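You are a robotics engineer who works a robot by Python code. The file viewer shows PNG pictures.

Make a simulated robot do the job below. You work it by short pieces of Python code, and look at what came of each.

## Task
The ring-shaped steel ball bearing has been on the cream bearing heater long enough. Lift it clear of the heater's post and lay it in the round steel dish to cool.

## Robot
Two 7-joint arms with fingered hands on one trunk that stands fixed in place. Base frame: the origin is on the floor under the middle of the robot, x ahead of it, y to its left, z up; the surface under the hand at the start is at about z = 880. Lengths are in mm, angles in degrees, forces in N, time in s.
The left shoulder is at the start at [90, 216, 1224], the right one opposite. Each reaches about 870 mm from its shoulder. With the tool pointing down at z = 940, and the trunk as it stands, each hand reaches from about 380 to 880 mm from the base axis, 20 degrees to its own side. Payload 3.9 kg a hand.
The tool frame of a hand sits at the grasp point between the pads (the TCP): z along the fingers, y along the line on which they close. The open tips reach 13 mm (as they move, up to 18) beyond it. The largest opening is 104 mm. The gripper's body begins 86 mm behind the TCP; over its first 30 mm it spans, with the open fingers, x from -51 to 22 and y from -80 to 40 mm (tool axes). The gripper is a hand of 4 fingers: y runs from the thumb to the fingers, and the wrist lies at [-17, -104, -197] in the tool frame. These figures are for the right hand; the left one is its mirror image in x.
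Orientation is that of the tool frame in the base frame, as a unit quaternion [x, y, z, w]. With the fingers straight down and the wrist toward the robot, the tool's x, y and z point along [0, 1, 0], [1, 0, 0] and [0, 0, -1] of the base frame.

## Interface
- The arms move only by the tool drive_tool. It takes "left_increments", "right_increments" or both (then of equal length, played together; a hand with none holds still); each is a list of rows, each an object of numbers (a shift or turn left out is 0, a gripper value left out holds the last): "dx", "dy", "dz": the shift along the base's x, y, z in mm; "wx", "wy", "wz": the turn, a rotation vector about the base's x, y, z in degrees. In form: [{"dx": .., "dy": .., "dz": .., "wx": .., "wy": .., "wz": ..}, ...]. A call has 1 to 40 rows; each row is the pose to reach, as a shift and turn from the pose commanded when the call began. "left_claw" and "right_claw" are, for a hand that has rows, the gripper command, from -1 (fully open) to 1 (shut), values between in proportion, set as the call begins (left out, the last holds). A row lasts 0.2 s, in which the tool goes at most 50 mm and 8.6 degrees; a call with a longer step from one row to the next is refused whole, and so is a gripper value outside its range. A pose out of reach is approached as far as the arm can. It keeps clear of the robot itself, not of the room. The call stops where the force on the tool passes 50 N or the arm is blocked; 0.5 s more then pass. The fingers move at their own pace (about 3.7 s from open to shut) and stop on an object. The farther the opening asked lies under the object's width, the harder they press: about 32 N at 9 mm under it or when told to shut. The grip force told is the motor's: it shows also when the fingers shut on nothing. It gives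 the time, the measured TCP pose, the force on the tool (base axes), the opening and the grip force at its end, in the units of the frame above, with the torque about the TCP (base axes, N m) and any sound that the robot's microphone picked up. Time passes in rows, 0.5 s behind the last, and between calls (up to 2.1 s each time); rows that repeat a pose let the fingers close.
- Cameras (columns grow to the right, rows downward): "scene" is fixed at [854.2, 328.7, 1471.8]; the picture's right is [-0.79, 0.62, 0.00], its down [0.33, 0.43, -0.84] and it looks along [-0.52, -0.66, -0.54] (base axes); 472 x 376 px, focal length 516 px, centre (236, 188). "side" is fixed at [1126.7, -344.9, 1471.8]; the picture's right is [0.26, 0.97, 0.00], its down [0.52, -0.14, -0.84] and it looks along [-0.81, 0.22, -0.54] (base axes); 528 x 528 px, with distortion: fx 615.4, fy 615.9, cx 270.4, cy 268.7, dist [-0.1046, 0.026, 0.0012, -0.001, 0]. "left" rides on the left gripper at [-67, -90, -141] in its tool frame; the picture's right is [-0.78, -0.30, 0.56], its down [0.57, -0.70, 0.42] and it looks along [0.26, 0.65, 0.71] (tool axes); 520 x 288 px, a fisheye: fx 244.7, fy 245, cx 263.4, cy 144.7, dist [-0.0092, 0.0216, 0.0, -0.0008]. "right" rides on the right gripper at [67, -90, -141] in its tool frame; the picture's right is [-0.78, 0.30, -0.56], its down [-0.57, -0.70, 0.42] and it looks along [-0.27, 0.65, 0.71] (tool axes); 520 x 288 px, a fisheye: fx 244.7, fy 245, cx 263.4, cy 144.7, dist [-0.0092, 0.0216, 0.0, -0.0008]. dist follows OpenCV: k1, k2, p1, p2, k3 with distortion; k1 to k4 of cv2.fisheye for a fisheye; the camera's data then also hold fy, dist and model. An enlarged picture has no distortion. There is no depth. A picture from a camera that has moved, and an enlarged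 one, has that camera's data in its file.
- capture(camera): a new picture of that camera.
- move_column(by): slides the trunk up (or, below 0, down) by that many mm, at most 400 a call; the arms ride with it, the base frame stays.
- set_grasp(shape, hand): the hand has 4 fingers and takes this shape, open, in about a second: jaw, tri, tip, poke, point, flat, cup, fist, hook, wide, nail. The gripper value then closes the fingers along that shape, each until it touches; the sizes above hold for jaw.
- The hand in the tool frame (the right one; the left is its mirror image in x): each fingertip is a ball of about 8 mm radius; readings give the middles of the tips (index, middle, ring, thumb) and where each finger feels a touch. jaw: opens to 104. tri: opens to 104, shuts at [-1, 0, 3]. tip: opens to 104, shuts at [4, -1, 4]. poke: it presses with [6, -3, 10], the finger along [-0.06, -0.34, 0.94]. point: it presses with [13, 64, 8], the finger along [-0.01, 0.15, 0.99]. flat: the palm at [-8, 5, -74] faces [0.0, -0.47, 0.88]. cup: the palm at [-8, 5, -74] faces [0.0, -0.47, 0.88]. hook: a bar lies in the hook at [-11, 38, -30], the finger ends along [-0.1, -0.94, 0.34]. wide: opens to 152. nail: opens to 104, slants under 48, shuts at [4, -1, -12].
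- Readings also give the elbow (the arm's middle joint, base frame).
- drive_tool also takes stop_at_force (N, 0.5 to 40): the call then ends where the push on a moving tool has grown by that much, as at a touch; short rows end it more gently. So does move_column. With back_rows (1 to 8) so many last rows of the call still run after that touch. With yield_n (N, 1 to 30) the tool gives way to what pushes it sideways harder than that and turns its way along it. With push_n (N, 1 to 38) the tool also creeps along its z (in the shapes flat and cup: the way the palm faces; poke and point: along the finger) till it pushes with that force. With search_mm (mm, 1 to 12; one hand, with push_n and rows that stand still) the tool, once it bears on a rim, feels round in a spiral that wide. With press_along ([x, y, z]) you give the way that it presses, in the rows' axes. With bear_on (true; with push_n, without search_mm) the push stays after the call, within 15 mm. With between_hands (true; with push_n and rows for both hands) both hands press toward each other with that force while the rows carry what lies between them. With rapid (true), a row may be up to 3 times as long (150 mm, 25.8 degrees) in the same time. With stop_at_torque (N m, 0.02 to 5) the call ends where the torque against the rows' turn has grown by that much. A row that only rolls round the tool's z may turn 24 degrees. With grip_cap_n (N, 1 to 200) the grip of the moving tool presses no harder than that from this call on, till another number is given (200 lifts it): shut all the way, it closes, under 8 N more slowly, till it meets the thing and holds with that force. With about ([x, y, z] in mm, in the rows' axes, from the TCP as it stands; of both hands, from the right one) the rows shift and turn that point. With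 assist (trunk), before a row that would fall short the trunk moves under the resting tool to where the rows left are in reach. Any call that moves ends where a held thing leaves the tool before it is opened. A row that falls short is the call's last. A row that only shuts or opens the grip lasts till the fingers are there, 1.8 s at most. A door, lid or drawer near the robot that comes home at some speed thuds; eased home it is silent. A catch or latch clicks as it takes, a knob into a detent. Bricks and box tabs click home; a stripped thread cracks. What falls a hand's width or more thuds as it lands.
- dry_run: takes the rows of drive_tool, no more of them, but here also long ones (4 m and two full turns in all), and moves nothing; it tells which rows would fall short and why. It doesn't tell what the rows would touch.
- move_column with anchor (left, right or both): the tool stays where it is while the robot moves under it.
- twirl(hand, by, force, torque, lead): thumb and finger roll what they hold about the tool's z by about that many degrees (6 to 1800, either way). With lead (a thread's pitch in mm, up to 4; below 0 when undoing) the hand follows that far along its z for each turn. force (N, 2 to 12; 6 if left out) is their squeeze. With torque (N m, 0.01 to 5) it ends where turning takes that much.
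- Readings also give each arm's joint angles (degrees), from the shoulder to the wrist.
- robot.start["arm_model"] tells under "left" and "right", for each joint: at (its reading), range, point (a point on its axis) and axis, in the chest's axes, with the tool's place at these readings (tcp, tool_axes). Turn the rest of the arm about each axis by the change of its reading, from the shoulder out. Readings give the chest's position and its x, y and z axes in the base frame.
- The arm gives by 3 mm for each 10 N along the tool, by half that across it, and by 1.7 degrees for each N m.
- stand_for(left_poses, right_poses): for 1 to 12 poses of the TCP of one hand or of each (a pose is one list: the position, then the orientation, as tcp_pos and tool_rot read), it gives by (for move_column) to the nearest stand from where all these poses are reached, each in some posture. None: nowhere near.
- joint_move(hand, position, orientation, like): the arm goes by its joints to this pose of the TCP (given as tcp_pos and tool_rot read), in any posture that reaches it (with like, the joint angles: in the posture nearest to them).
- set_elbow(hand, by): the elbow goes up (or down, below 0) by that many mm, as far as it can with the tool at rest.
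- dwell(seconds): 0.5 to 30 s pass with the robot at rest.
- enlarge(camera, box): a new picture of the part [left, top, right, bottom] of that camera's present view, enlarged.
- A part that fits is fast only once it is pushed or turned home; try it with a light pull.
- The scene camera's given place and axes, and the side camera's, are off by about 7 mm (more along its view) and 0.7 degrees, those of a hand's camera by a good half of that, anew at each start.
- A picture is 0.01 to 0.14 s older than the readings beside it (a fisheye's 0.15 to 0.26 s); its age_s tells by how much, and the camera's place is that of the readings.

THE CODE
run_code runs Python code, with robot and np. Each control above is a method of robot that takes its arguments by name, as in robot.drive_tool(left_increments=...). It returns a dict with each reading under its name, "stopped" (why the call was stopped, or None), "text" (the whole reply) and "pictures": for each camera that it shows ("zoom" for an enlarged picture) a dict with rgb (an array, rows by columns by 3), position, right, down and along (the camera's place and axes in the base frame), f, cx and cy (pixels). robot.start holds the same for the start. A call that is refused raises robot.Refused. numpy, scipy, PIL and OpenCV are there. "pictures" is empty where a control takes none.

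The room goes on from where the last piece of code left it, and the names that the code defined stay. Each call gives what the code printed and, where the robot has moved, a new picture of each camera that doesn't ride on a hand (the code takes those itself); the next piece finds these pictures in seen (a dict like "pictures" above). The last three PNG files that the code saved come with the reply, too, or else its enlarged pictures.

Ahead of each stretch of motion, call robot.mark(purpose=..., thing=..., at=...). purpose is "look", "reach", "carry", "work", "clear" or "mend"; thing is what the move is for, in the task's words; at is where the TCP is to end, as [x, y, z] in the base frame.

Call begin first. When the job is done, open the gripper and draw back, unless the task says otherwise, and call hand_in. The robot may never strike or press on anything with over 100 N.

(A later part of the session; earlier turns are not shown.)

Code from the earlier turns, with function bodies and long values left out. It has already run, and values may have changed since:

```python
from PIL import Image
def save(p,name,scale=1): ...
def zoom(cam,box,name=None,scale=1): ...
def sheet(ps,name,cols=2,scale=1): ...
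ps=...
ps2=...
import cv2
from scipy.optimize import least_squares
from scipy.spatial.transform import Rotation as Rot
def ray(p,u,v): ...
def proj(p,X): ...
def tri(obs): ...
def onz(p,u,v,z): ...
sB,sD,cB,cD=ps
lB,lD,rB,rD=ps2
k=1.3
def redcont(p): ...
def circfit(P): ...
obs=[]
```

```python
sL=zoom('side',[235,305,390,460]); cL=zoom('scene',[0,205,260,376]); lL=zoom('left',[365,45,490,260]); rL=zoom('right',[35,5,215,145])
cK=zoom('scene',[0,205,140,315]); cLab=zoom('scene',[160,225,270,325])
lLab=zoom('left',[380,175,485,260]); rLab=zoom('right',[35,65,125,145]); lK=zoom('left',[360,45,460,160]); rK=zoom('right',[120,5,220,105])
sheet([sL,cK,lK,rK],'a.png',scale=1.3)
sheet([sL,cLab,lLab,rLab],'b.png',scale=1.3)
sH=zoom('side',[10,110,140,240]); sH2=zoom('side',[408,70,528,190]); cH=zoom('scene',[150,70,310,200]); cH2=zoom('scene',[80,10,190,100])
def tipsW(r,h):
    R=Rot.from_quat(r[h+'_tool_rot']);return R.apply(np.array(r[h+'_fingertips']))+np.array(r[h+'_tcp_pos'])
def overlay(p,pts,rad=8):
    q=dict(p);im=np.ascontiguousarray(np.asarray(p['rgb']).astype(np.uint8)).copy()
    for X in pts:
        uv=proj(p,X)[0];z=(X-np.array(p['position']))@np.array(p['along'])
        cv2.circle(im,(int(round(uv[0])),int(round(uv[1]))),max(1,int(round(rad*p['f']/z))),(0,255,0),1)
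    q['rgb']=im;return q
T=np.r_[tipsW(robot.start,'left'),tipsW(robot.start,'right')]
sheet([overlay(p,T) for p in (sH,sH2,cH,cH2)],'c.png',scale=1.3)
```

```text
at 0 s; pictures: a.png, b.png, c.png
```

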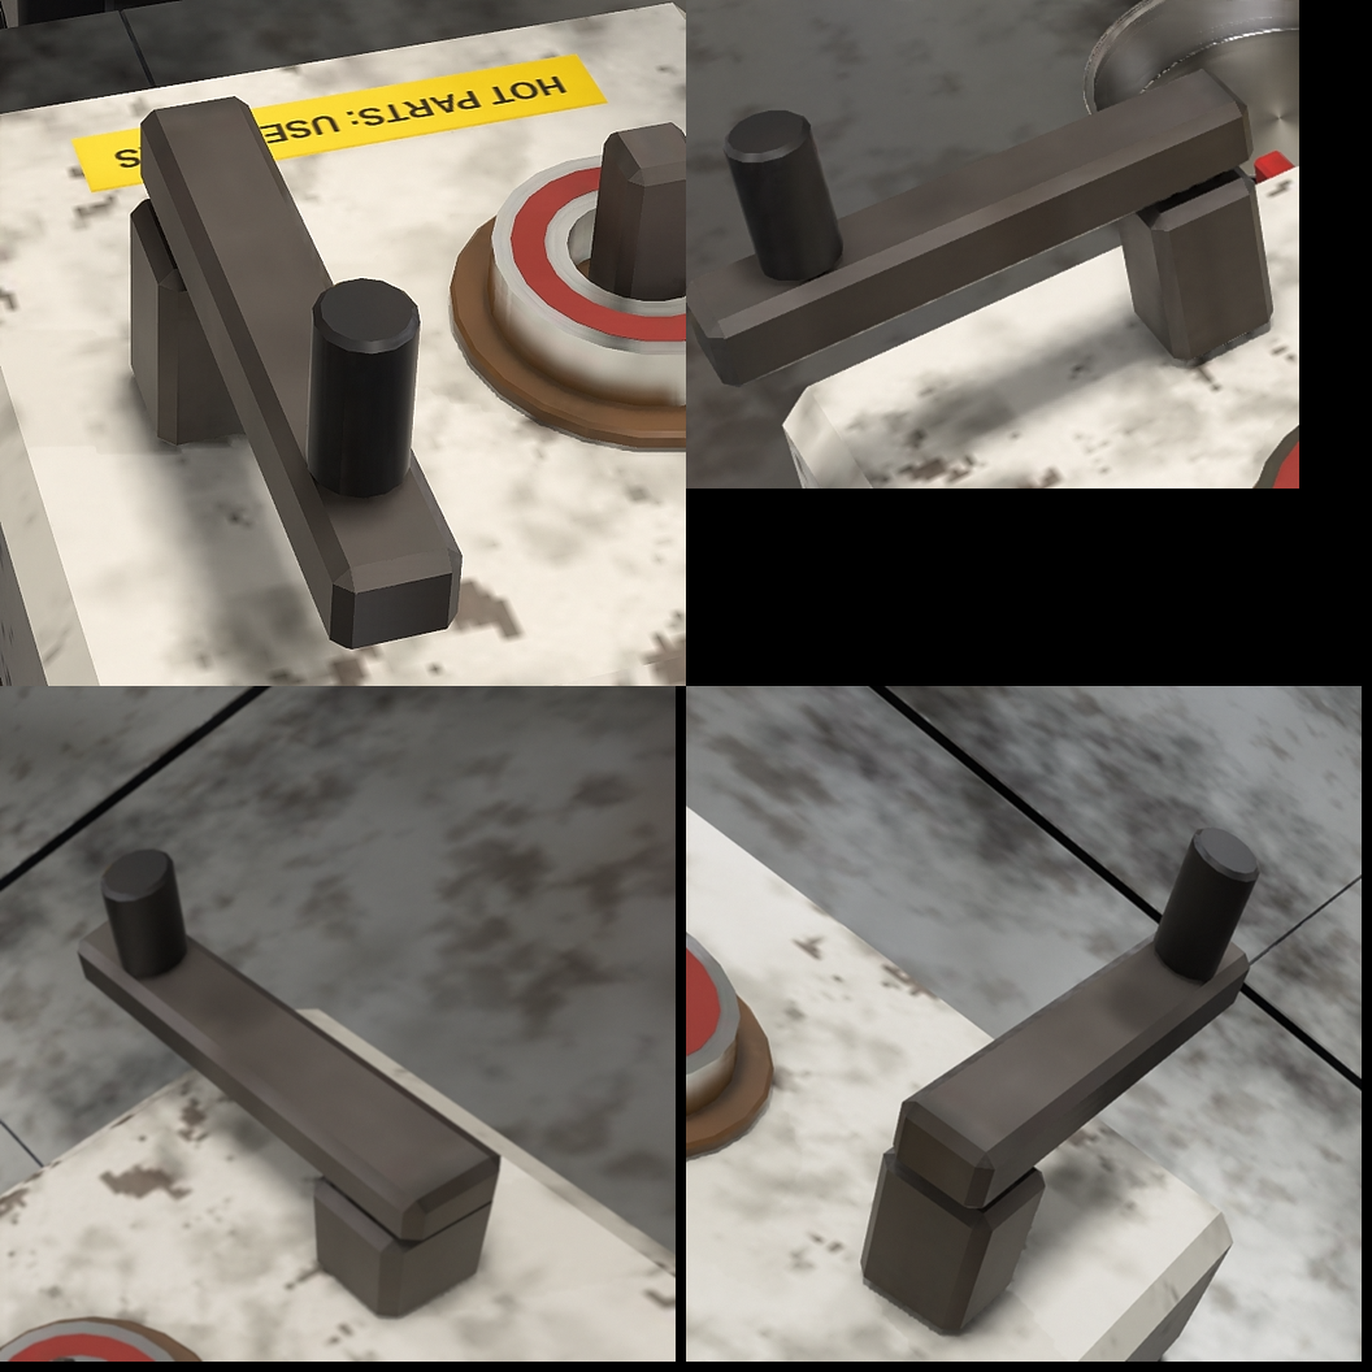

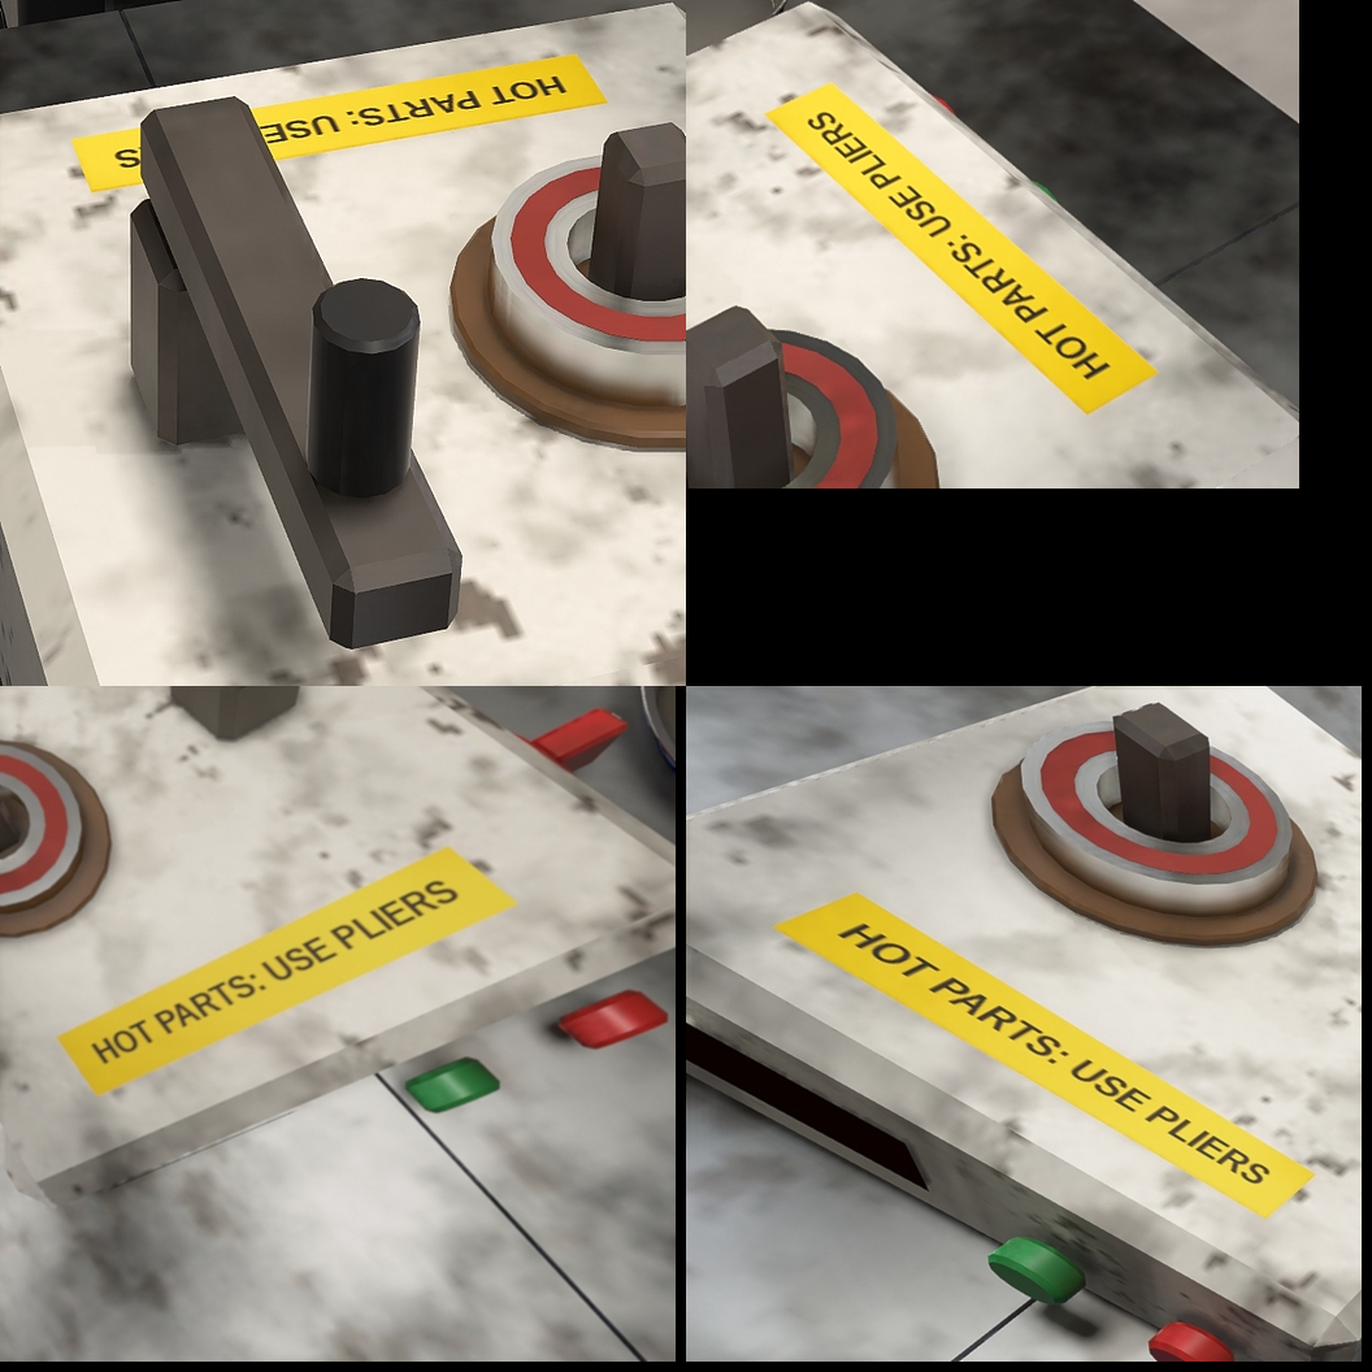

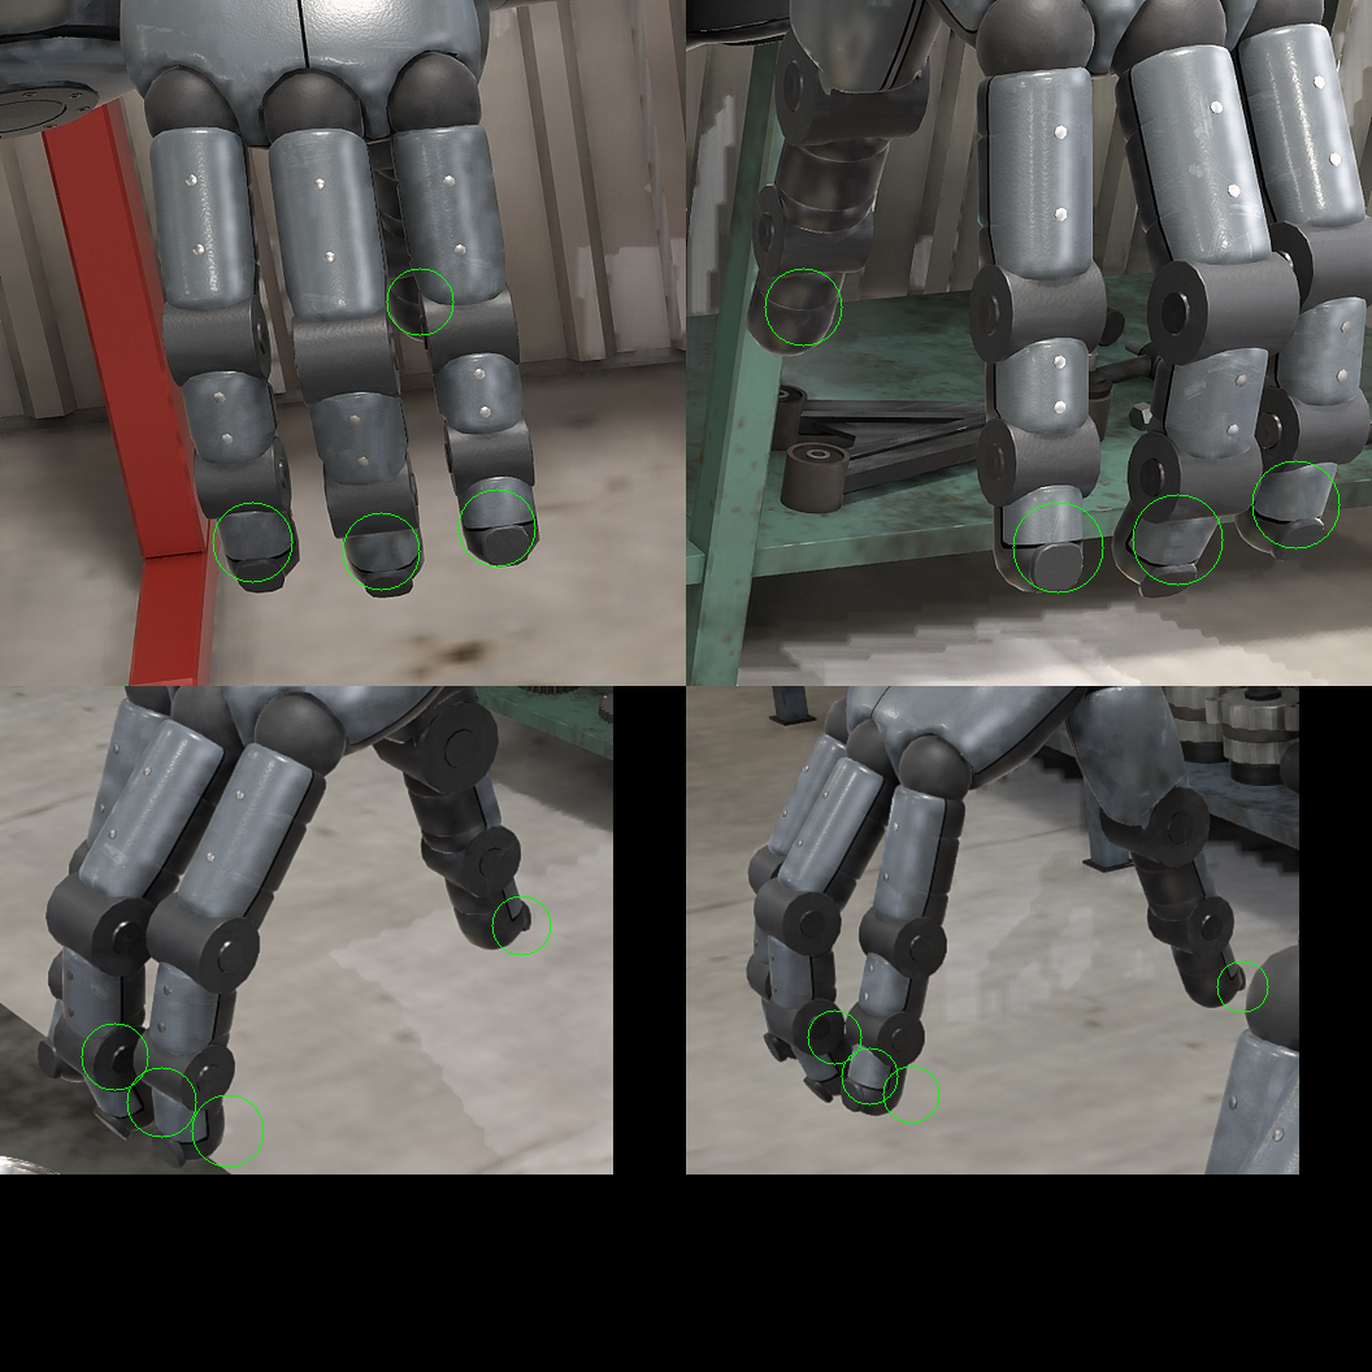

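```python
def S(u,v,c=0,r=0,w=528): return (u/1.3-c*w,v/1.3-r*w)
feats={
'dish':[('side',sD,*S(1061,375,1)),('scene',cD,*S(995,990,1,1)),('left',lD,*S(1342,356,1,0,520)),('right',rD,*S(1034,991,1,1,520))],
'post':[('side',sB,*S(368,158)),('scene',cB,*S(283,763,0,1)),('left',lB,*S(248,228)),('right',rB,*S(377,942,0,1,520))],
'bear':[(n,*o) for n,o in zip('side scene left right'.split(),obs)],
'knob':[('side',sL,*S(366,310)),('scene',cK,*S(768,132,1)),('left',lK,*S(137,872,0,1)),('right',rK,*S(1227,851,1,1))],
'Htop':[('side',sL,*S(607,102)),('scene',cLab,*S(1088,414,1)),('left',lLab,*S(57,1037,0,1)),('right',rLab,*S(857,892,1,1))],
'Hbot':[('side',sL,*S(577,54)),('scene',cLab,*S(1158,372,1)),('left',lLab,*S(99,1096,0,1)),('right',rLab,*S(774,927,1,1))],
'Stop':[('side',sL,*S(91,192)),('scene',cLab,*S(765,114,1)),('left',lLab,*S(449,846,0,1)),('right',rLab,*S(1315,1176,1,1))],
'Sbot':[('side',sL,*S(72,139)),('scene',cLab,*S(832,82,1)),('left',lLab,*S(518,903,0,1)),('right',rLab,*S(1268,1219,1,1))],
}
TL=tipsW(robot.start,'left');TR=tipsW(robot.start,'right')
known=[('side',sH,*S(502,530),TR[0]),('side',sH,*S(384,553),TR[1]),('side',sH,*S(257,546),TR[2]),
('side',sH2,*S(790,316,1),TL[3]),('side',sH2,*S(1038,553,1),TL[0]),('side',sH2,*S(1160,546,1),TL[1]),
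('scene',cH,*S(190,1128,0,1),TL[0]),('scene',cH,*S(491,919,0,1),TL[3]),('scene',cH2,*S(873,1088,1,1),TR[0]),('scene',cH2,*S(1210,981,1,1),TR[3])]
cams=['side','scene','left','right']
def corr(p,e):
    M=np.array([p['right'],p['down'],p['along']]).T
    M2=M@Rot.from_rotvec(np.radians(e[3:])).as_matrix()
    q=dict(p);q['position']=np.array(p['position'])+M@e[:3];q['right'],q['down'],q['along']=M2.T;return q
def BA():
    names=list(feats)
    x0=np.r_[np.zeros(24),np.concatenate([tri([o[1:] for o in feats[n]])[0] for n in names])]
    def res(x):
        E=dict(zip(cams,x[:24].reshape(4,6)));P=dict(zip(names,x[24:].reshape(-1,3)));r=[]
        def one(c,p,u,v,X,s):
            q=corr(p,E[c]);o,d=ray(q,u,v);w=X-o;return (w-d*(w@d))/s
        for n in names:
            for c,p,u,v in feats[n]: r+=list(one(c,p,u,v,P[n],0.35))
        for c,p,u,v,X in known: r+=list(one(c,p,u,v,X,1.2))
        for c in cams:
            s=[4,4,7,.45,.45,.45] if c in('side','scene') else [2.4,2.4,4,.27,.27,.27]
            r+=list(E[c]/np.array(s))
        zs=np.array([P[n][2] for n in('Htop','Hbot','Stop','Sbot')]);r+=list((zs-zs.mean())/0.15)
        return np.array(r)
    s=least_squares(res,x0);C=np.linalg.inv(s.jac.T@s.jac);sd=np.sqrt(np.diag(C))
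    E=dict(zip(cams,s.x[:24].reshape(4,6)));P=dict(zip(names,s.x[24:].reshape(-1,3)))
    print('chi2',2*s.cost)
    for c in cams: print(c,E[c].round(2))
    for i,n in enumerate(names): print(n,P[n].round(1),sd[24+3*i:27+3*i].round(1))
    return E,P
E,P=BA()
def circ(c,r,z,n=72):
    a=np.linspace(0,2*np.pi,n,endpoint=False);return np.c_[c[0]+r*np.cos(a),c[1]+r*np.sin(a),np.full(n,z)]
for n,p in zip(cams,(sB,cB,lB,rB)):
    q=corr(p,E[n]);print(n,circfit(np.array([onz(q,u,v,P['bear'][2]) for u,v in redcont(p)])))
# dish rim
def fitcirc3(ob,x0):
    def f(x): return [np.linalg.norm(onz(corr(p,E[c]),u,v,x[2])[:2]-x[:2])-x[3] for c,p,u,v in ob]
    s=least_squares(f,x0);return s.x.round(1),np.round(s.fun,1)
rim=[('side',sD,*S(u,v,1)) for u,v in[(757,355),(1100,113),(1329,265),(1000,513),(830,472),(1250,420),(900,166)]]+[('right',rD,*S(u,v,1,1,520)) for u,v in[(797,1000),(1040,752),(1277,985),(1030,1230)]]+[('scene',cD,*S(u,v,1,1)) for u,v in[(752,945),(1020,793),(1216,905)]]
print('rim',fitcirc3(rim,[527,-374,920,78]))
bot=[('side',sD,*S(u,v,1)) for u,v in[(823,410),(1100,216),(1293,345),(900,282)]]+[('right',rD,*S(u,v,1,1,520)) for u,v in[(826,1005),(1025,814),(1212,1000),(1020,1193)]]+[('scene',cD,*S(u,v,1,1)) for u,v in[(1030,881),(1183,962)]]
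print('bot',fitcirc3(bot,[527,-374,890,65]))
bb=[('side',sB,*S(u,v)) for u,v in[(115,305),(583,345),(345,481)]]+[('left',lB,*S(u,v)) for u,v in[(115,280),(457,280),(285,127),(285,429)]]+[('scene',cB,*S(u,v,0,1)) for u,v in[(115,895),(472,875),(290,1018)]]
print('bearing top',fitcirc3(bb,[640,-81,992,40]))
print('yoke near top',tri([(corr(sL,E['side']),*S(195,103)),(corr(cK,E['scene']),*S(1214,86,1)),(corr(lK,E['left']),*S(452,1180,0,1)),(corr(rK,E['right']),*S(953,1127,1,1))]))
b=P['bear'];d=P['dish']
pts=np.r_[circ(b,40,b[2]),circ(b,40,b[2]-18),circ(b,50,b[2]-18),circ(b,50,P['Htop'][2])]
sheet([overlay(corr(p,E[n]),pts,0.2) for n,p in zip(cams,(sB,cB,lB,rB))],'a.png',scale=1.3)
```

```text
chi2 459.6607376479965
side [-6.89 -3.   -5.12 -0.21  0.62  0.15]
scene [-9.58 -8.52  7.33 -0.58  0.94  0.72]
left [-1.18 -5.35  1.11  0.42  0.15  0.39]
right [ 6.26 -4.36 -5.06  0.24  0.65  0.71]
dish [ 529.9 -372.9  898. ] [1.1 0.8 1.2]
post [ 645.4  -83.4 1035.7] [0.9 0.6 0.8]
bear [ 645.9  -83.2 1000.3] [0.9 0.6 0.9]
knob [ 753.6 -203.7 1105.6] [0.8 0.7 0.8]
Htop [558.9 -52.7 976.7] [1.  0.7 0.9]
Hbot [534.6 -52.6 976.6] [1.  0.7 0.9]
Stop [ 557.3 -211.2  976.5] [1.  0.6 0.9]
Sbot [ 533.1 -210.9  976.5] [1.  0.6 0.9]
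side (array([645.87137497, -83.16281665]), np.float64(34.36130388062912), np.float64(0.12707261515876686))
scene (array([646.01773373, -83.56887924]), np.float64(34.55266167257338), np.float64(0.16254993405366674))
left (array([645.75410756, -82.83988103]), np.float64(34.26000996940714), np.float64(0.12933643440298306))
right (array([645.84494011, -83.35087595]), np.float64(34.26955113608493), np.float64(0.18511638790054838))
rim (array([ 529.8, -373. ,  926.6,   74.6]), array([-0.1,  0.6, -0.1,  0. , -0.2, -0.5, -1.1, -0.6,  0.3,  1.1,  0.4,
       -0.3, -0.4,  0.7]))
bot (array([ 529.9, -373. ,  898. ,   62.7]), array([-0.2,  0.6,  0. ,  0.6, -0.5, -0.3,  0.8, -0.3, -1.2,  0.4]))
bearing top (array([ 646. ,  -83.3, 1000.6,   39.8]), array([-0. , -0.3,  0.2,  0.3, -0.2,  0. ,  0.4,  0. , -0.2, -0.2]))
yoke near top (array([ 628.9, -202.5, 1061.5]), [array([-0.1,  0.3,  0.2]), array([ 1. , -0.7,  0.3]), array([-0.8,  0.4, -0.5]), array([-0.1,  0. , -0.1])])
at 0 s; pictures: a.png
```

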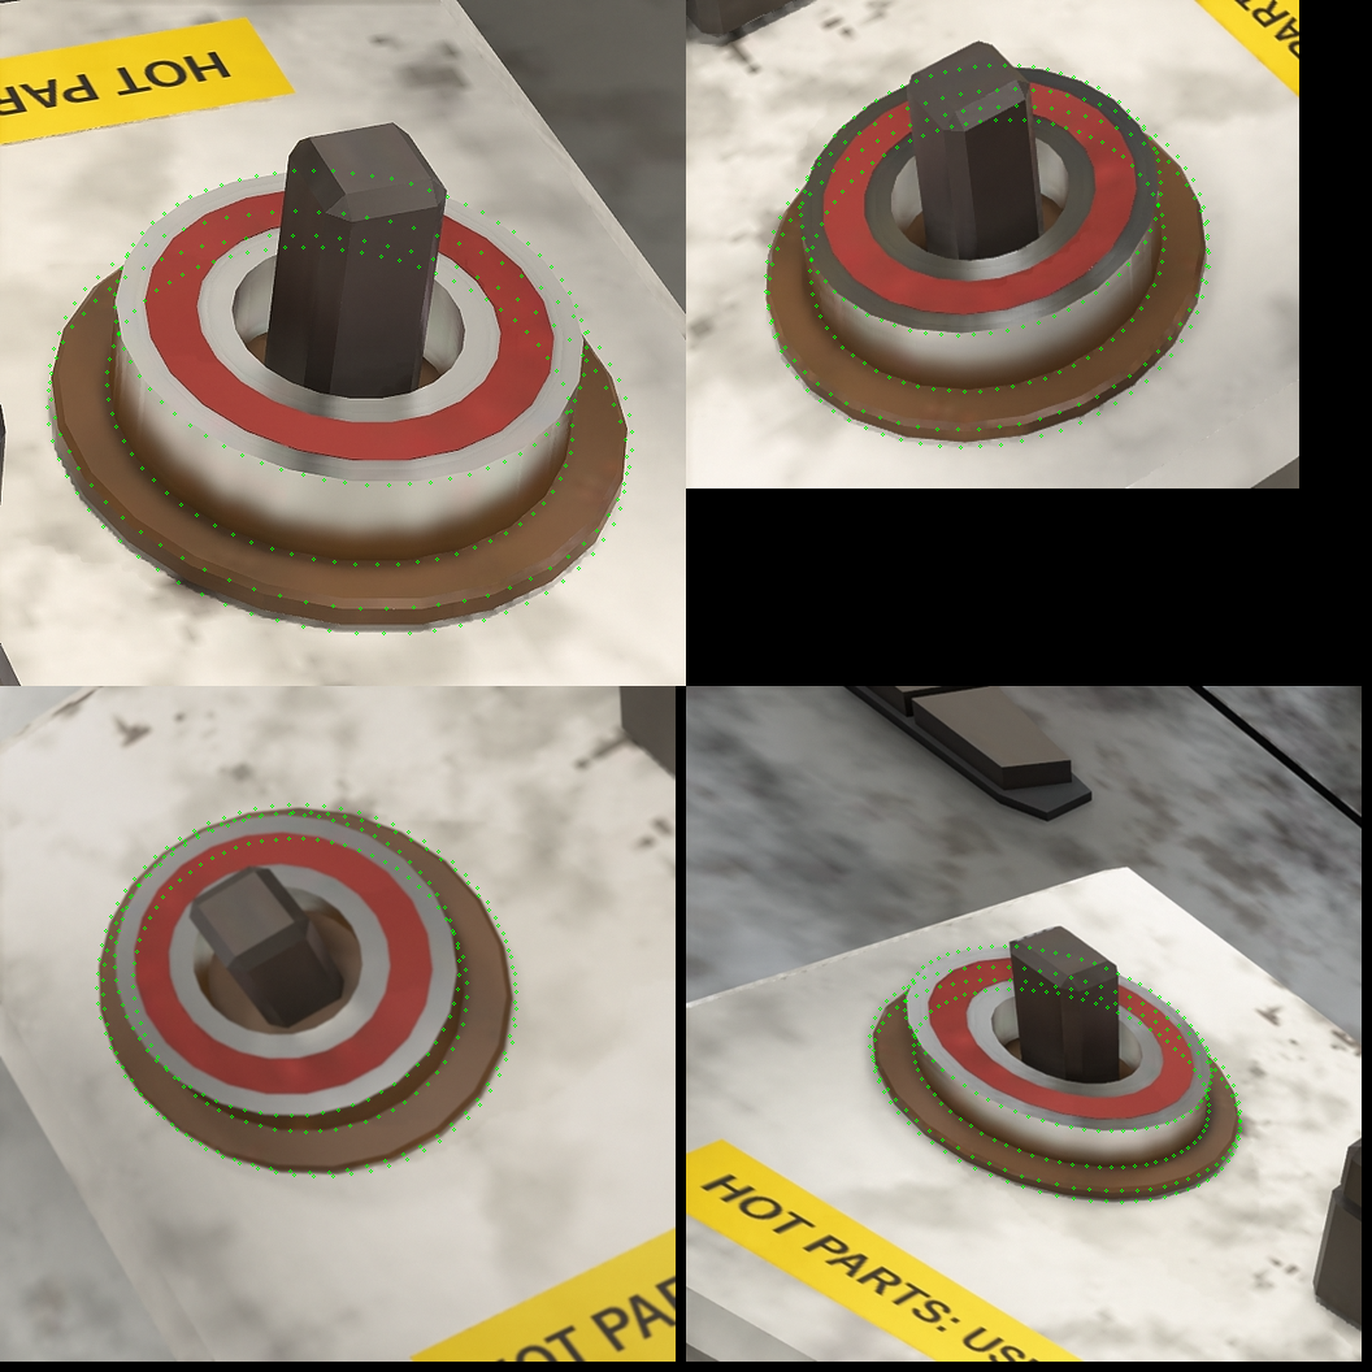

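```python
def resid(c,p,u,v,X):
    q=corr(p,E[c]);o,d=ray(q,u,v);w=X-o;e=w-d*(w@d);return np.array([e@q['right'],e@q['down']]).round(1)
for n in feats: print(n,[(c,resid(c,p,u,v,P[n]).tolist()) for c,p,u,v in feats[n]])
for c,p,u,v,X in known: print(c,X.round(),resid(c,p,u,v,X))
for p in (sL,cK,cLab,cH,cH2,sH,sH2,lK,rK,lLab,rLab): print(p['f'],p['cx'],p['cy'],p['rgb'].shape,p['position'])
```

```text
dish [('side', [-0.0, 0.1]), ('scene', [-0.3, -0.2]), ('left', [-0.0, 0.2]), ('right', [-0.2, -0.0])]
post [('side', [-0.0, -0.0]), ('scene', [0.3, 0.1]), ('left', [-0.0, -0.2]), ('right', [0.1, -0.0])]
bear [('side', [0.0, -0.0]), ('scene', [0.3, 0.2]), ('left', [0.2, -0.3]), ('right', [-0.0, -0.1])]
knob [('side', [-0.3, -0.2]), ('scene', [0.4, 0.5]), ('left', [-0.2, 0.0]), ('right', [0.5, -0.1])]
Htop [('side', [0.4, 0.1]), ('scene', [-0.1, 0.2]), ('left', [0.1, 0.0]), ('right', [-0.1, 0.4])]
Hbot [('side', [-0.2, 0.1]), ('scene', [0.0, 0.1]), ('left', [-0.2, 0.0]), ('right', [-0.1, 0.3])]
Stop [('side', [0.1, -0.2]), ('scene', [-0.1, -0.2]), ('left', [0.1, 0.2]), ('right', [0.2, -0.4])]
Sbot [('side', [-0.1, -0.1]), ('scene', [-0.4, -0.1]), ('left', [0.1, -0.1]), ('right', [-0.4, -0.2])]
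side [ 533. -367. 1178.] [-0.4  1. ]
side [ 535. -390. 1177.] [0.2 0.9]
side [ 533. -414. 1181.] [-0.   0.8]
side [ 531.   -2. 1241.] [ 0.2 -0.5]
side [ 650.  -14. 1238.] [1.3 0.4]
side [ 652.    9. 1238.] [0.7 0.4]
scene [ 650.  -14. 1238.] [-16.3 -12.2]
scene [ 531.   -2. 1241.] [9.1 3.7]
scene [ 533. -367. 1178.] [2.8 2.2]
scene [ 414. -380. 1180.] [ 2.1 -0. ]
2064.8 120.2 -121.9 (528, 528, 3) [1126.7 -344.9 1471.8]
1741.4 795.7 -54.7 (376, 472, 3) [ 854.2  328.7 1471.8]
1942.1 315.0 -139.1 (376, 472, 3) [ 854.2  328.7 1471.8]
1494.0 253.4 341.3 (376, 472, 3) [ 854.2  328.7 1471.8]
2157.9 658.0 743.6 (376, 472, 3) [ 854.2  328.7 1471.8]
2390.3 1036.7 636.2 (528, 528, 3) [1126.7 -344.9 1471.8]
2554.3 -575.8 854.0 (528, 528, 3) [1126.7 -344.9 1471.8]
747.8 -312.6 440.6 (520, 520, 3) [ 501.6  -70.3 1381.2]
896.9 682.0 665.9 (520, 520, 3) [ 383.9 -312.4 1321.8]
585.4 -304.5 6.1 (520, 520, 3) [ 501.6  -70.3 1381.2]
677.1 950.2 424.8 (520, 520, 3) [ 383.9 -312.4 1321.8]
at 0 s; pictures: none, as the robot has not moved
```

```python
known[6]=('scene',cH,*S(190,1128,0,1),TL[2])
E,P=BA()
for c,p,u,v,X in known: print(c,X.round(),resid(c,p,u,v,X))
print('rim',fitcirc3(rim,[527,-374,920,78])[0]);print('bot',fitcirc3(bot,[527,-374,890,65])[0]);print('bearing top',fitcirc3(bb,[640,-81,992,40])[0])
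print('yoke near top',tri([(corr(sL,E['side']),*S(195,103)),(corr(cK,E['scene']),*S(1214,86,1)),(corr(lK,E['left']),*S(452,1180,0,1)),(corr(rK,E['right']),*S(953,1127,1,1))])[0])
b=P['bear'];d=P['dish'];p0=np.array(robot.start['right_tcp_pos'])
def row(dp,wz=0,wx=0,wy=0): return dict(dx=float(dp[0]),dy=float(dp[1]),dz=float(dp[2]),wx=float(wx),wy=float(wy),wz=float(wz))
for yaw in (0,15,30):
    rows=[row(b+[0,0,90]-p0,yaw),row(b-p0,yaw),row(b+[0,0,90]-p0,yaw),row(d+[0,0,150]-p0,yaw),row(d+[0,0,18]-p0,yaw)]
    print(yaw,robot.dry_run(right_increments=rows)['text'])
```

```text
chi2 28.718189656364324
side [ 1.26  0.05 -5.88  0.01 -0.01 -0.01]
scene [ 5.15  0.51  6.38 -0.04  0.27  0.2 ]
left [-1.58  1.43 -0.13 -0.21  0.24 -0.1 ]
right [ 4.71 -1.03 -7.6   0.25  0.29 -0.01]
dish [ 524.8 -373.8  892.2] [1.1 0.8 1.2]
post [ 638.7  -79.  1029.5] [0.9 0.6 0.8]
bear [639.1 -79.  993.8] [0.9 0.7 0.9]
knob [ 749.8 -199.1 1099.7] [0.8 0.7 0.8]
Htop [550.8 -49.4 970.7] [1.  0.7 0.9]
Hbot [526.2 -49.5 970.7] [1.  0.7 0.9]
Stop [ 551.  -209.6  970.6] [1.  0.6 0.9]
Sbot [ 526.5 -209.6  970.7] [1.  0.6 0.9]
side [ 533. -367. 1178.] [-0.6  0.2]
side [ 535. -390. 1177.] [0.1 0.1]
side [ 533. -414. 1181.] [ 0.1 -0.1]
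side [ 531.   -2. 1241.] [ 0.1 -0.4]
side [ 650.  -14. 1238.] [ 0.3 -0. ]
side [ 652.    9. 1238.] [-0.1 -0. ]
scene [ 651.   33. 1241.] [0.7 0. ]
scene [ 531.   -2. 1241.] [ 0.6 -0. ]
scene [ 533. -367. 1178.] [-0.3  0. ]
scene [ 414. -380. 1180.] [-0.6 -0.9]
rim [ 524.9 -373.9  921.3   75.5]
bot [ 524.7 -373.9  892.7   63.2]
bearing top [639.2 -79.1 993.9  40.2]
yoke near top [ 623.7 -199.6 1056.1]
0 every row is in reach
right fingertips at the last pose, as now bent (base frame): [[583.0, -361.0, 906.0], [584.0, -384.0, 905.0], [583.0, -408.0, 909.0], [464.0, -373.0, 908.0]]
15 every row is in reach
right fingertips at the last pose, as now bent (base frame): [[578.0, -346.0, 906.0], [585.0, -368.0, 905.0], [590.0, -391.0, 909.0], [466.0, -388.0, 908.0]]
30 every row is in reach
right fingertips at the last pose, as now bent (base frame): [[569.0, -333.0, 906.0], [581.0, -352.0, 905.0], [592.0, -374.0, 909.0], [472.0, -403.0, 908.0]]
at 0 s; pictures: scene, side
```

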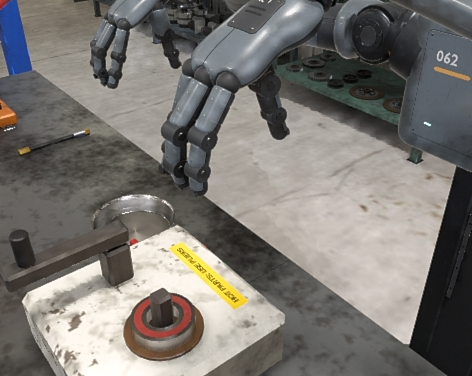

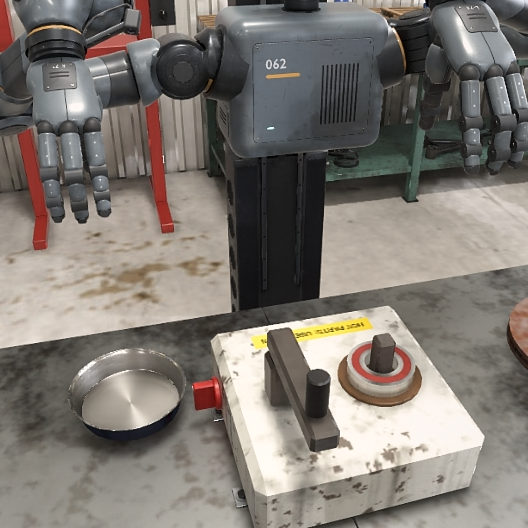

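```python
def bez(Pn,n=200):
    Pn=np.array(Pn,float);t=np.linspace(0,1,n)[:,None]
    return (1-t)**3*Pn[0]+3*(1-t)**2*t*Pn[1]+3*(1-t)*t**2*Pn[2]+t**3*Pn[3]
def line(a,b,n=60): return np.linspace(np.array(a,float),np.array(b,float),n)
def resample(path,n,prof=None):
    s=np.r_[0,np.cumsum(np.linalg.norm(np.diff(path,axis=0),axis=1))]
    t=np.arange(1,n+1)/n
    u=(1-np.cos(np.pi*t))/2 if prof is None else prof(t)
    return np.array([np.interp(u*s[-1],s,path[:,i]) for i in range(3)]).T,u
def claw(op): return 1-2*op/104
def show(r,h='right'):
    print('t',r.get('time'),'stopped',r['stopped'])
    print('\n'.join(l for l in r['text'].split('\n') if not l.startswith('left_') or 'tcp_pos' in l or 'ft_force' in l))
G=np.array([639.3,-79.0,993.0]);YAW=35
path=np.r_[bez([p0,[540,-259,1165],[G[0],G[1],1135],[G[0],G[1],1048]]),line([G[0],G[1],1048],G)]
pts,u=resample(path,20)
yw=YAW*np.clip(u/0.7,0,1)
rows=[row(p-p0,y) for p,y in zip(pts,yw)]
print(np.c_[pts,yw].round(1), np.linalg.norm(np.diff(np.r_[[p0],pts],axis=0),axis=1).max())
dr=robot.dry_run(right_increments=rows);print(dr['text'])
if 'every row is in reach' in dr['text']:
    robot.mark(purpose='reach',thing='ball bearing',at=G.tolist())
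    r=robot.set_grasp(shape='tri',hand='right');show(r)
    ring=np.array(r['right_fingertips'][2])
    if ring[2]<6:
        r=robot.drive_tool(right_increments=rows,right_claw=claw(95));show(r)
        z1=zoom('side',[315,280,445,410]);z2=zoom('scene',[95,255,235,370]);z3=zoom('right',[190,90,390,288]);z4=zoom('left',[320,130,440,250])
        T=tipsW(r,'right')
        sheet([overlay(corr(p,E[n]),T) for n,p in zip(['side','scene','right','left'],(z1,z2,z3,z4))],'a.png',scale=1.3)
```

```text
[[ 4.7580e+02 -3.7700e+02  1.1811e+03  3.0000e-01]
 [ 4.7960e+02 -3.6990e+02  1.1801e+03  1.2000e+00]
 [ 4.8600e+02 -3.5830e+02  1.1785e+03  2.7000e+00]
 [ 4.9460e+02 -3.4250e+02  1.1761e+03  4.8000e+00]
 [ 5.0530e+02 -3.2290e+02  1.1731e+03  7.3000e+00]
 [ 5.1790e+02 -2.9990e+02  1.1692e+03  1.0300e+01]
 [ 5.3190e+02 -2.7430e+02  1.1644e+03  1.3700e+01]
 [ 5.4710e+02 -2.4660e+02  1.1585e+03  1.7300e+01]
 [ 5.6300e+02 -2.1760e+02  1.1513e+03  2.1100e+01]
 [ 5.7920e+02 -1.8820e+02  1.1426e+03  2.5000e+01]
 [ 5.9510e+02 -1.5930e+02  1.1319e+03  2.8900e+01]
 [ 6.1010e+02 -1.3200e+02  1.1187e+03  3.2700e+01]
 [ 6.2340e+02 -1.0790e+02  1.1023e+03  3.5000e+01]
 [ 6.3370e+02 -8.9200e+01  1.0818e+03  3.5000e+01]
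 [ 6.3890e+02 -7.9800e+01  1.0579e+03  3.5000e+01]
 [ 6.3930e+02 -7.9000e+01  1.0353e+03  3.5000e+01]
 [ 6.3930e+02 -7.9000e+01  1.0172e+03  3.5000e+01]
 [ 6.3930e+02 -7.9000e+01  1.0038e+03  3.5000e+01]
 [ 6.3930e+02 -7.9000e+01  9.9570e+02  3.5000e+01]
 [ 6.3930e+02 -7.9000e+01  9.9300e+02  3.5000e+01]] 34.671699779477215
every row is in reach
right fingertips at the last pose, as now bent (base frame): [[680.0, -34.0, 989.0], [694.0, -52.0, 988.0], [707.0, -73.0, 992.0], [589.0, -112.0, 991.0]]
t 0.9 stopped None
time: 0.9
left_tcp_pos: [591.2, -2.0, 1241.2]
left_ft_force: [-0.5, 0.6, 0.1]
right_tcp_pos: [474.6, -379.3, 1181.4]
right_tool_rot: [0.707, 0.707, -0.001, 0.0]
right_ft_force: [-0.6, 0.0, 0.7]
right_torque: [0.0, -0.02, 0.0]
right_opening: 104.1
right_grip_force: 0.1
right_shape: tri
right_fingertips: [[12.4, 58.6, 2.8], [-10.7, 60.3, 4.1], [-30.7, -7.6, -51.1], [-0.9, -60.4, 1.0]]
right_joint angles: [3.3, 81.3, 29.4, 127.9, 80.9, -91.0, 34.1]
right_elbow: [103.9, -511.3, 1174.5]
trunk travel left (down, up): [-655.0, 285.0]
chest position: [-0.5, -1.0, 1203.2]
chest axes: [[1.0, 0.0001, -0.0001], [-0.0001, 1.0, 0.0001], [0.0001, -0.0001, 1.0]]
t 5.4 stopped None
time: 5.4
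left_tcp_pos: [591.2, -2.0, 1241.0]
left_ft_force: [0.3, 0.2, -0.4]
right_tcp_pos: [638.1, -78.3, 991.7]
right_tool_rot: [0.463, 0.886, 0.0, -0.001]
right_ft_force: [1.1, -0.6, 0.3]
right_torque: [0.01, 0.02, -0.03]
right_opening: 93.5
right_grip_force: 0.0
right_shape: tri
right_fingertips: [[11.7, 54.7, 4.1], [-11.6, 55.7, 4.2], [-29.9, -6.7, -53.5], [0.2, -55.6, 2.0]]
right_joint angles: [53.6, 47.7, -47.4, 102.8, 57.6, -67.0, 24.0]
right_elbow: [308.3, -383.7, 1117.3]
right joints allow a turn about the tool's z of: [120.0, -100.0]
trunk travel left (down, up): [-655.0, 285.0]
chest position: [-0.5, -0.8, 1203.2]
chest axes: [[1.0, 0.0, -0.0002], [0.0, 1.0, 0.0], [0.0002, 0.0, 1.0]]
at 5 s; pictures: scene, side, a.png
```

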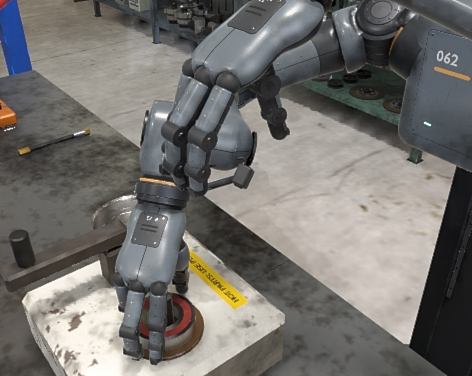

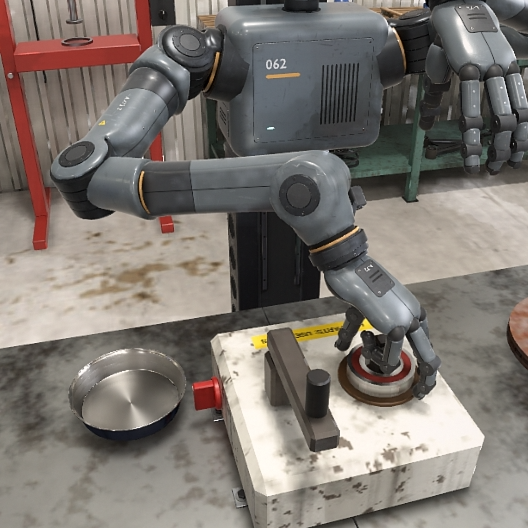

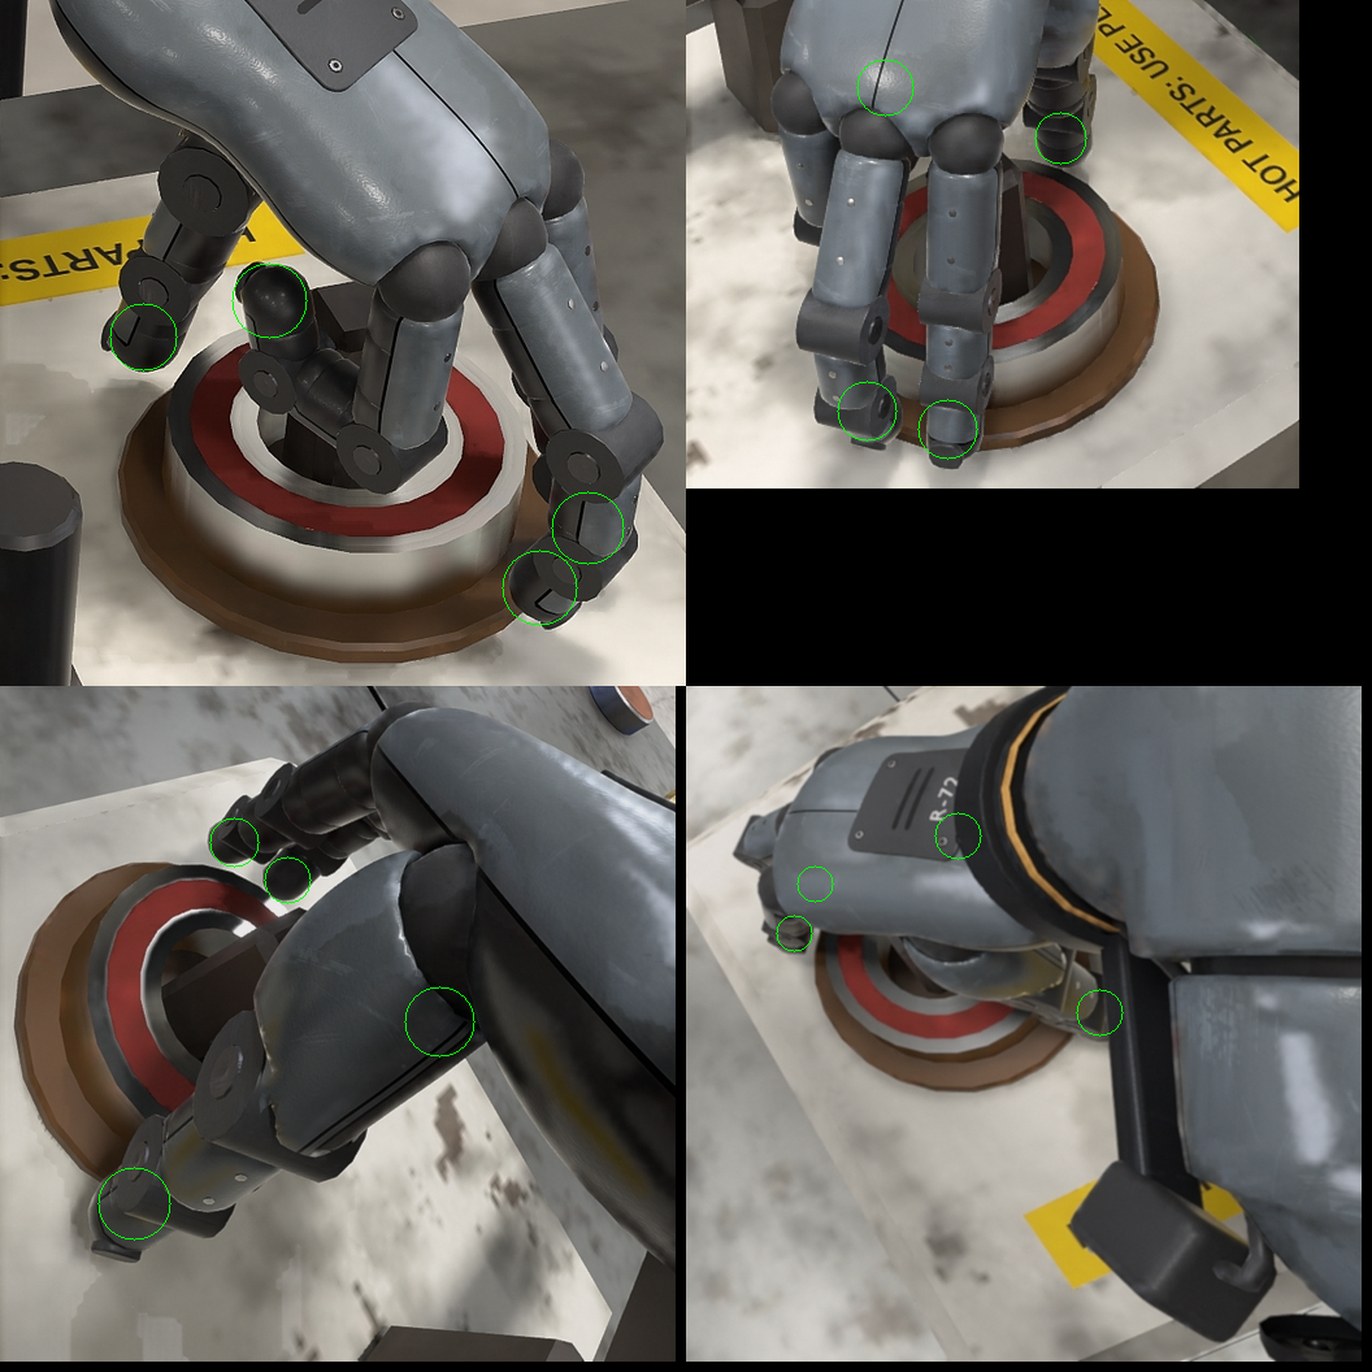

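```python
dG=np.array([0.7,-0.5,-1.0])
robot.mark(purpose='reach',thing='ball bearing',at=(G+dG).tolist())
r=robot.drive_tool(right_increments=[row(dG)]*4,right_claw=1);show(r)
def looks(r,boxes,name='a.png',extra=None):
    T=tipsW(r,'right');o=[]
    for n,bx in boxes:
        q=overlay(corr(zoom(n,bx),E[n]),T)
        if extra is not None: q=overlay(q,extra,0.2)
        o.append(q)
    sheet(o,name,scale=1.3);return o
_=looks(r,[('side',[315,280,445,410]),('scene',[95,255,235,370]),('right',[190,90,390,288]),('left',[320,130,440,250])],extra=circ(b,40,b[2]))
```

```text
t 6.7 stopped None
time: 6.7
left_tcp_pos: [591.4, -2.0, 1240.9]
left_ft_force: [0.8, 0.2, 0.2]
right_tcp_pos: [638.6, -78.2, 991.4]
right_tool_rot: [0.463, 0.886, 0.0, -0.001]
right_ft_force: [1.3, -0.4, -0.8]
right_mean force: [-0.09, -0.03, -0.04]
right_torque: [0.05, 0.0, 0.01]
right_opening: 86.4
right_grip_force: 13.2
right_shape: tri
right_fingertips: [[12.1, 54.5, 4.1], [-10.9, 42.2, 4.0], [-29.9, -6.7, -53.5], [0.2, -55.6, 2.0]]
right_touch: [-, [-9.7, 34.7, 5.0], -, -]
right_joint angles: [53.6, 47.7, -47.4, 102.7, 57.6, -66.9, 24.0]
right_elbow: [308.3, -383.7, 1117.3]
right joints allow a turn about the tool's z of: [120.0, -100.0]
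trunk travel left (down, up): [-655.0, 285.0]
chest position: [-0.2, -0.7, 1203.2]
chest axes: [[1.0, 0.0001, -0.0004], [-0.0001, 1.0, -0.0001], [0.0004, 0.0001, 1.0]]
at 7 s; pictures: scene, side, a.png
```

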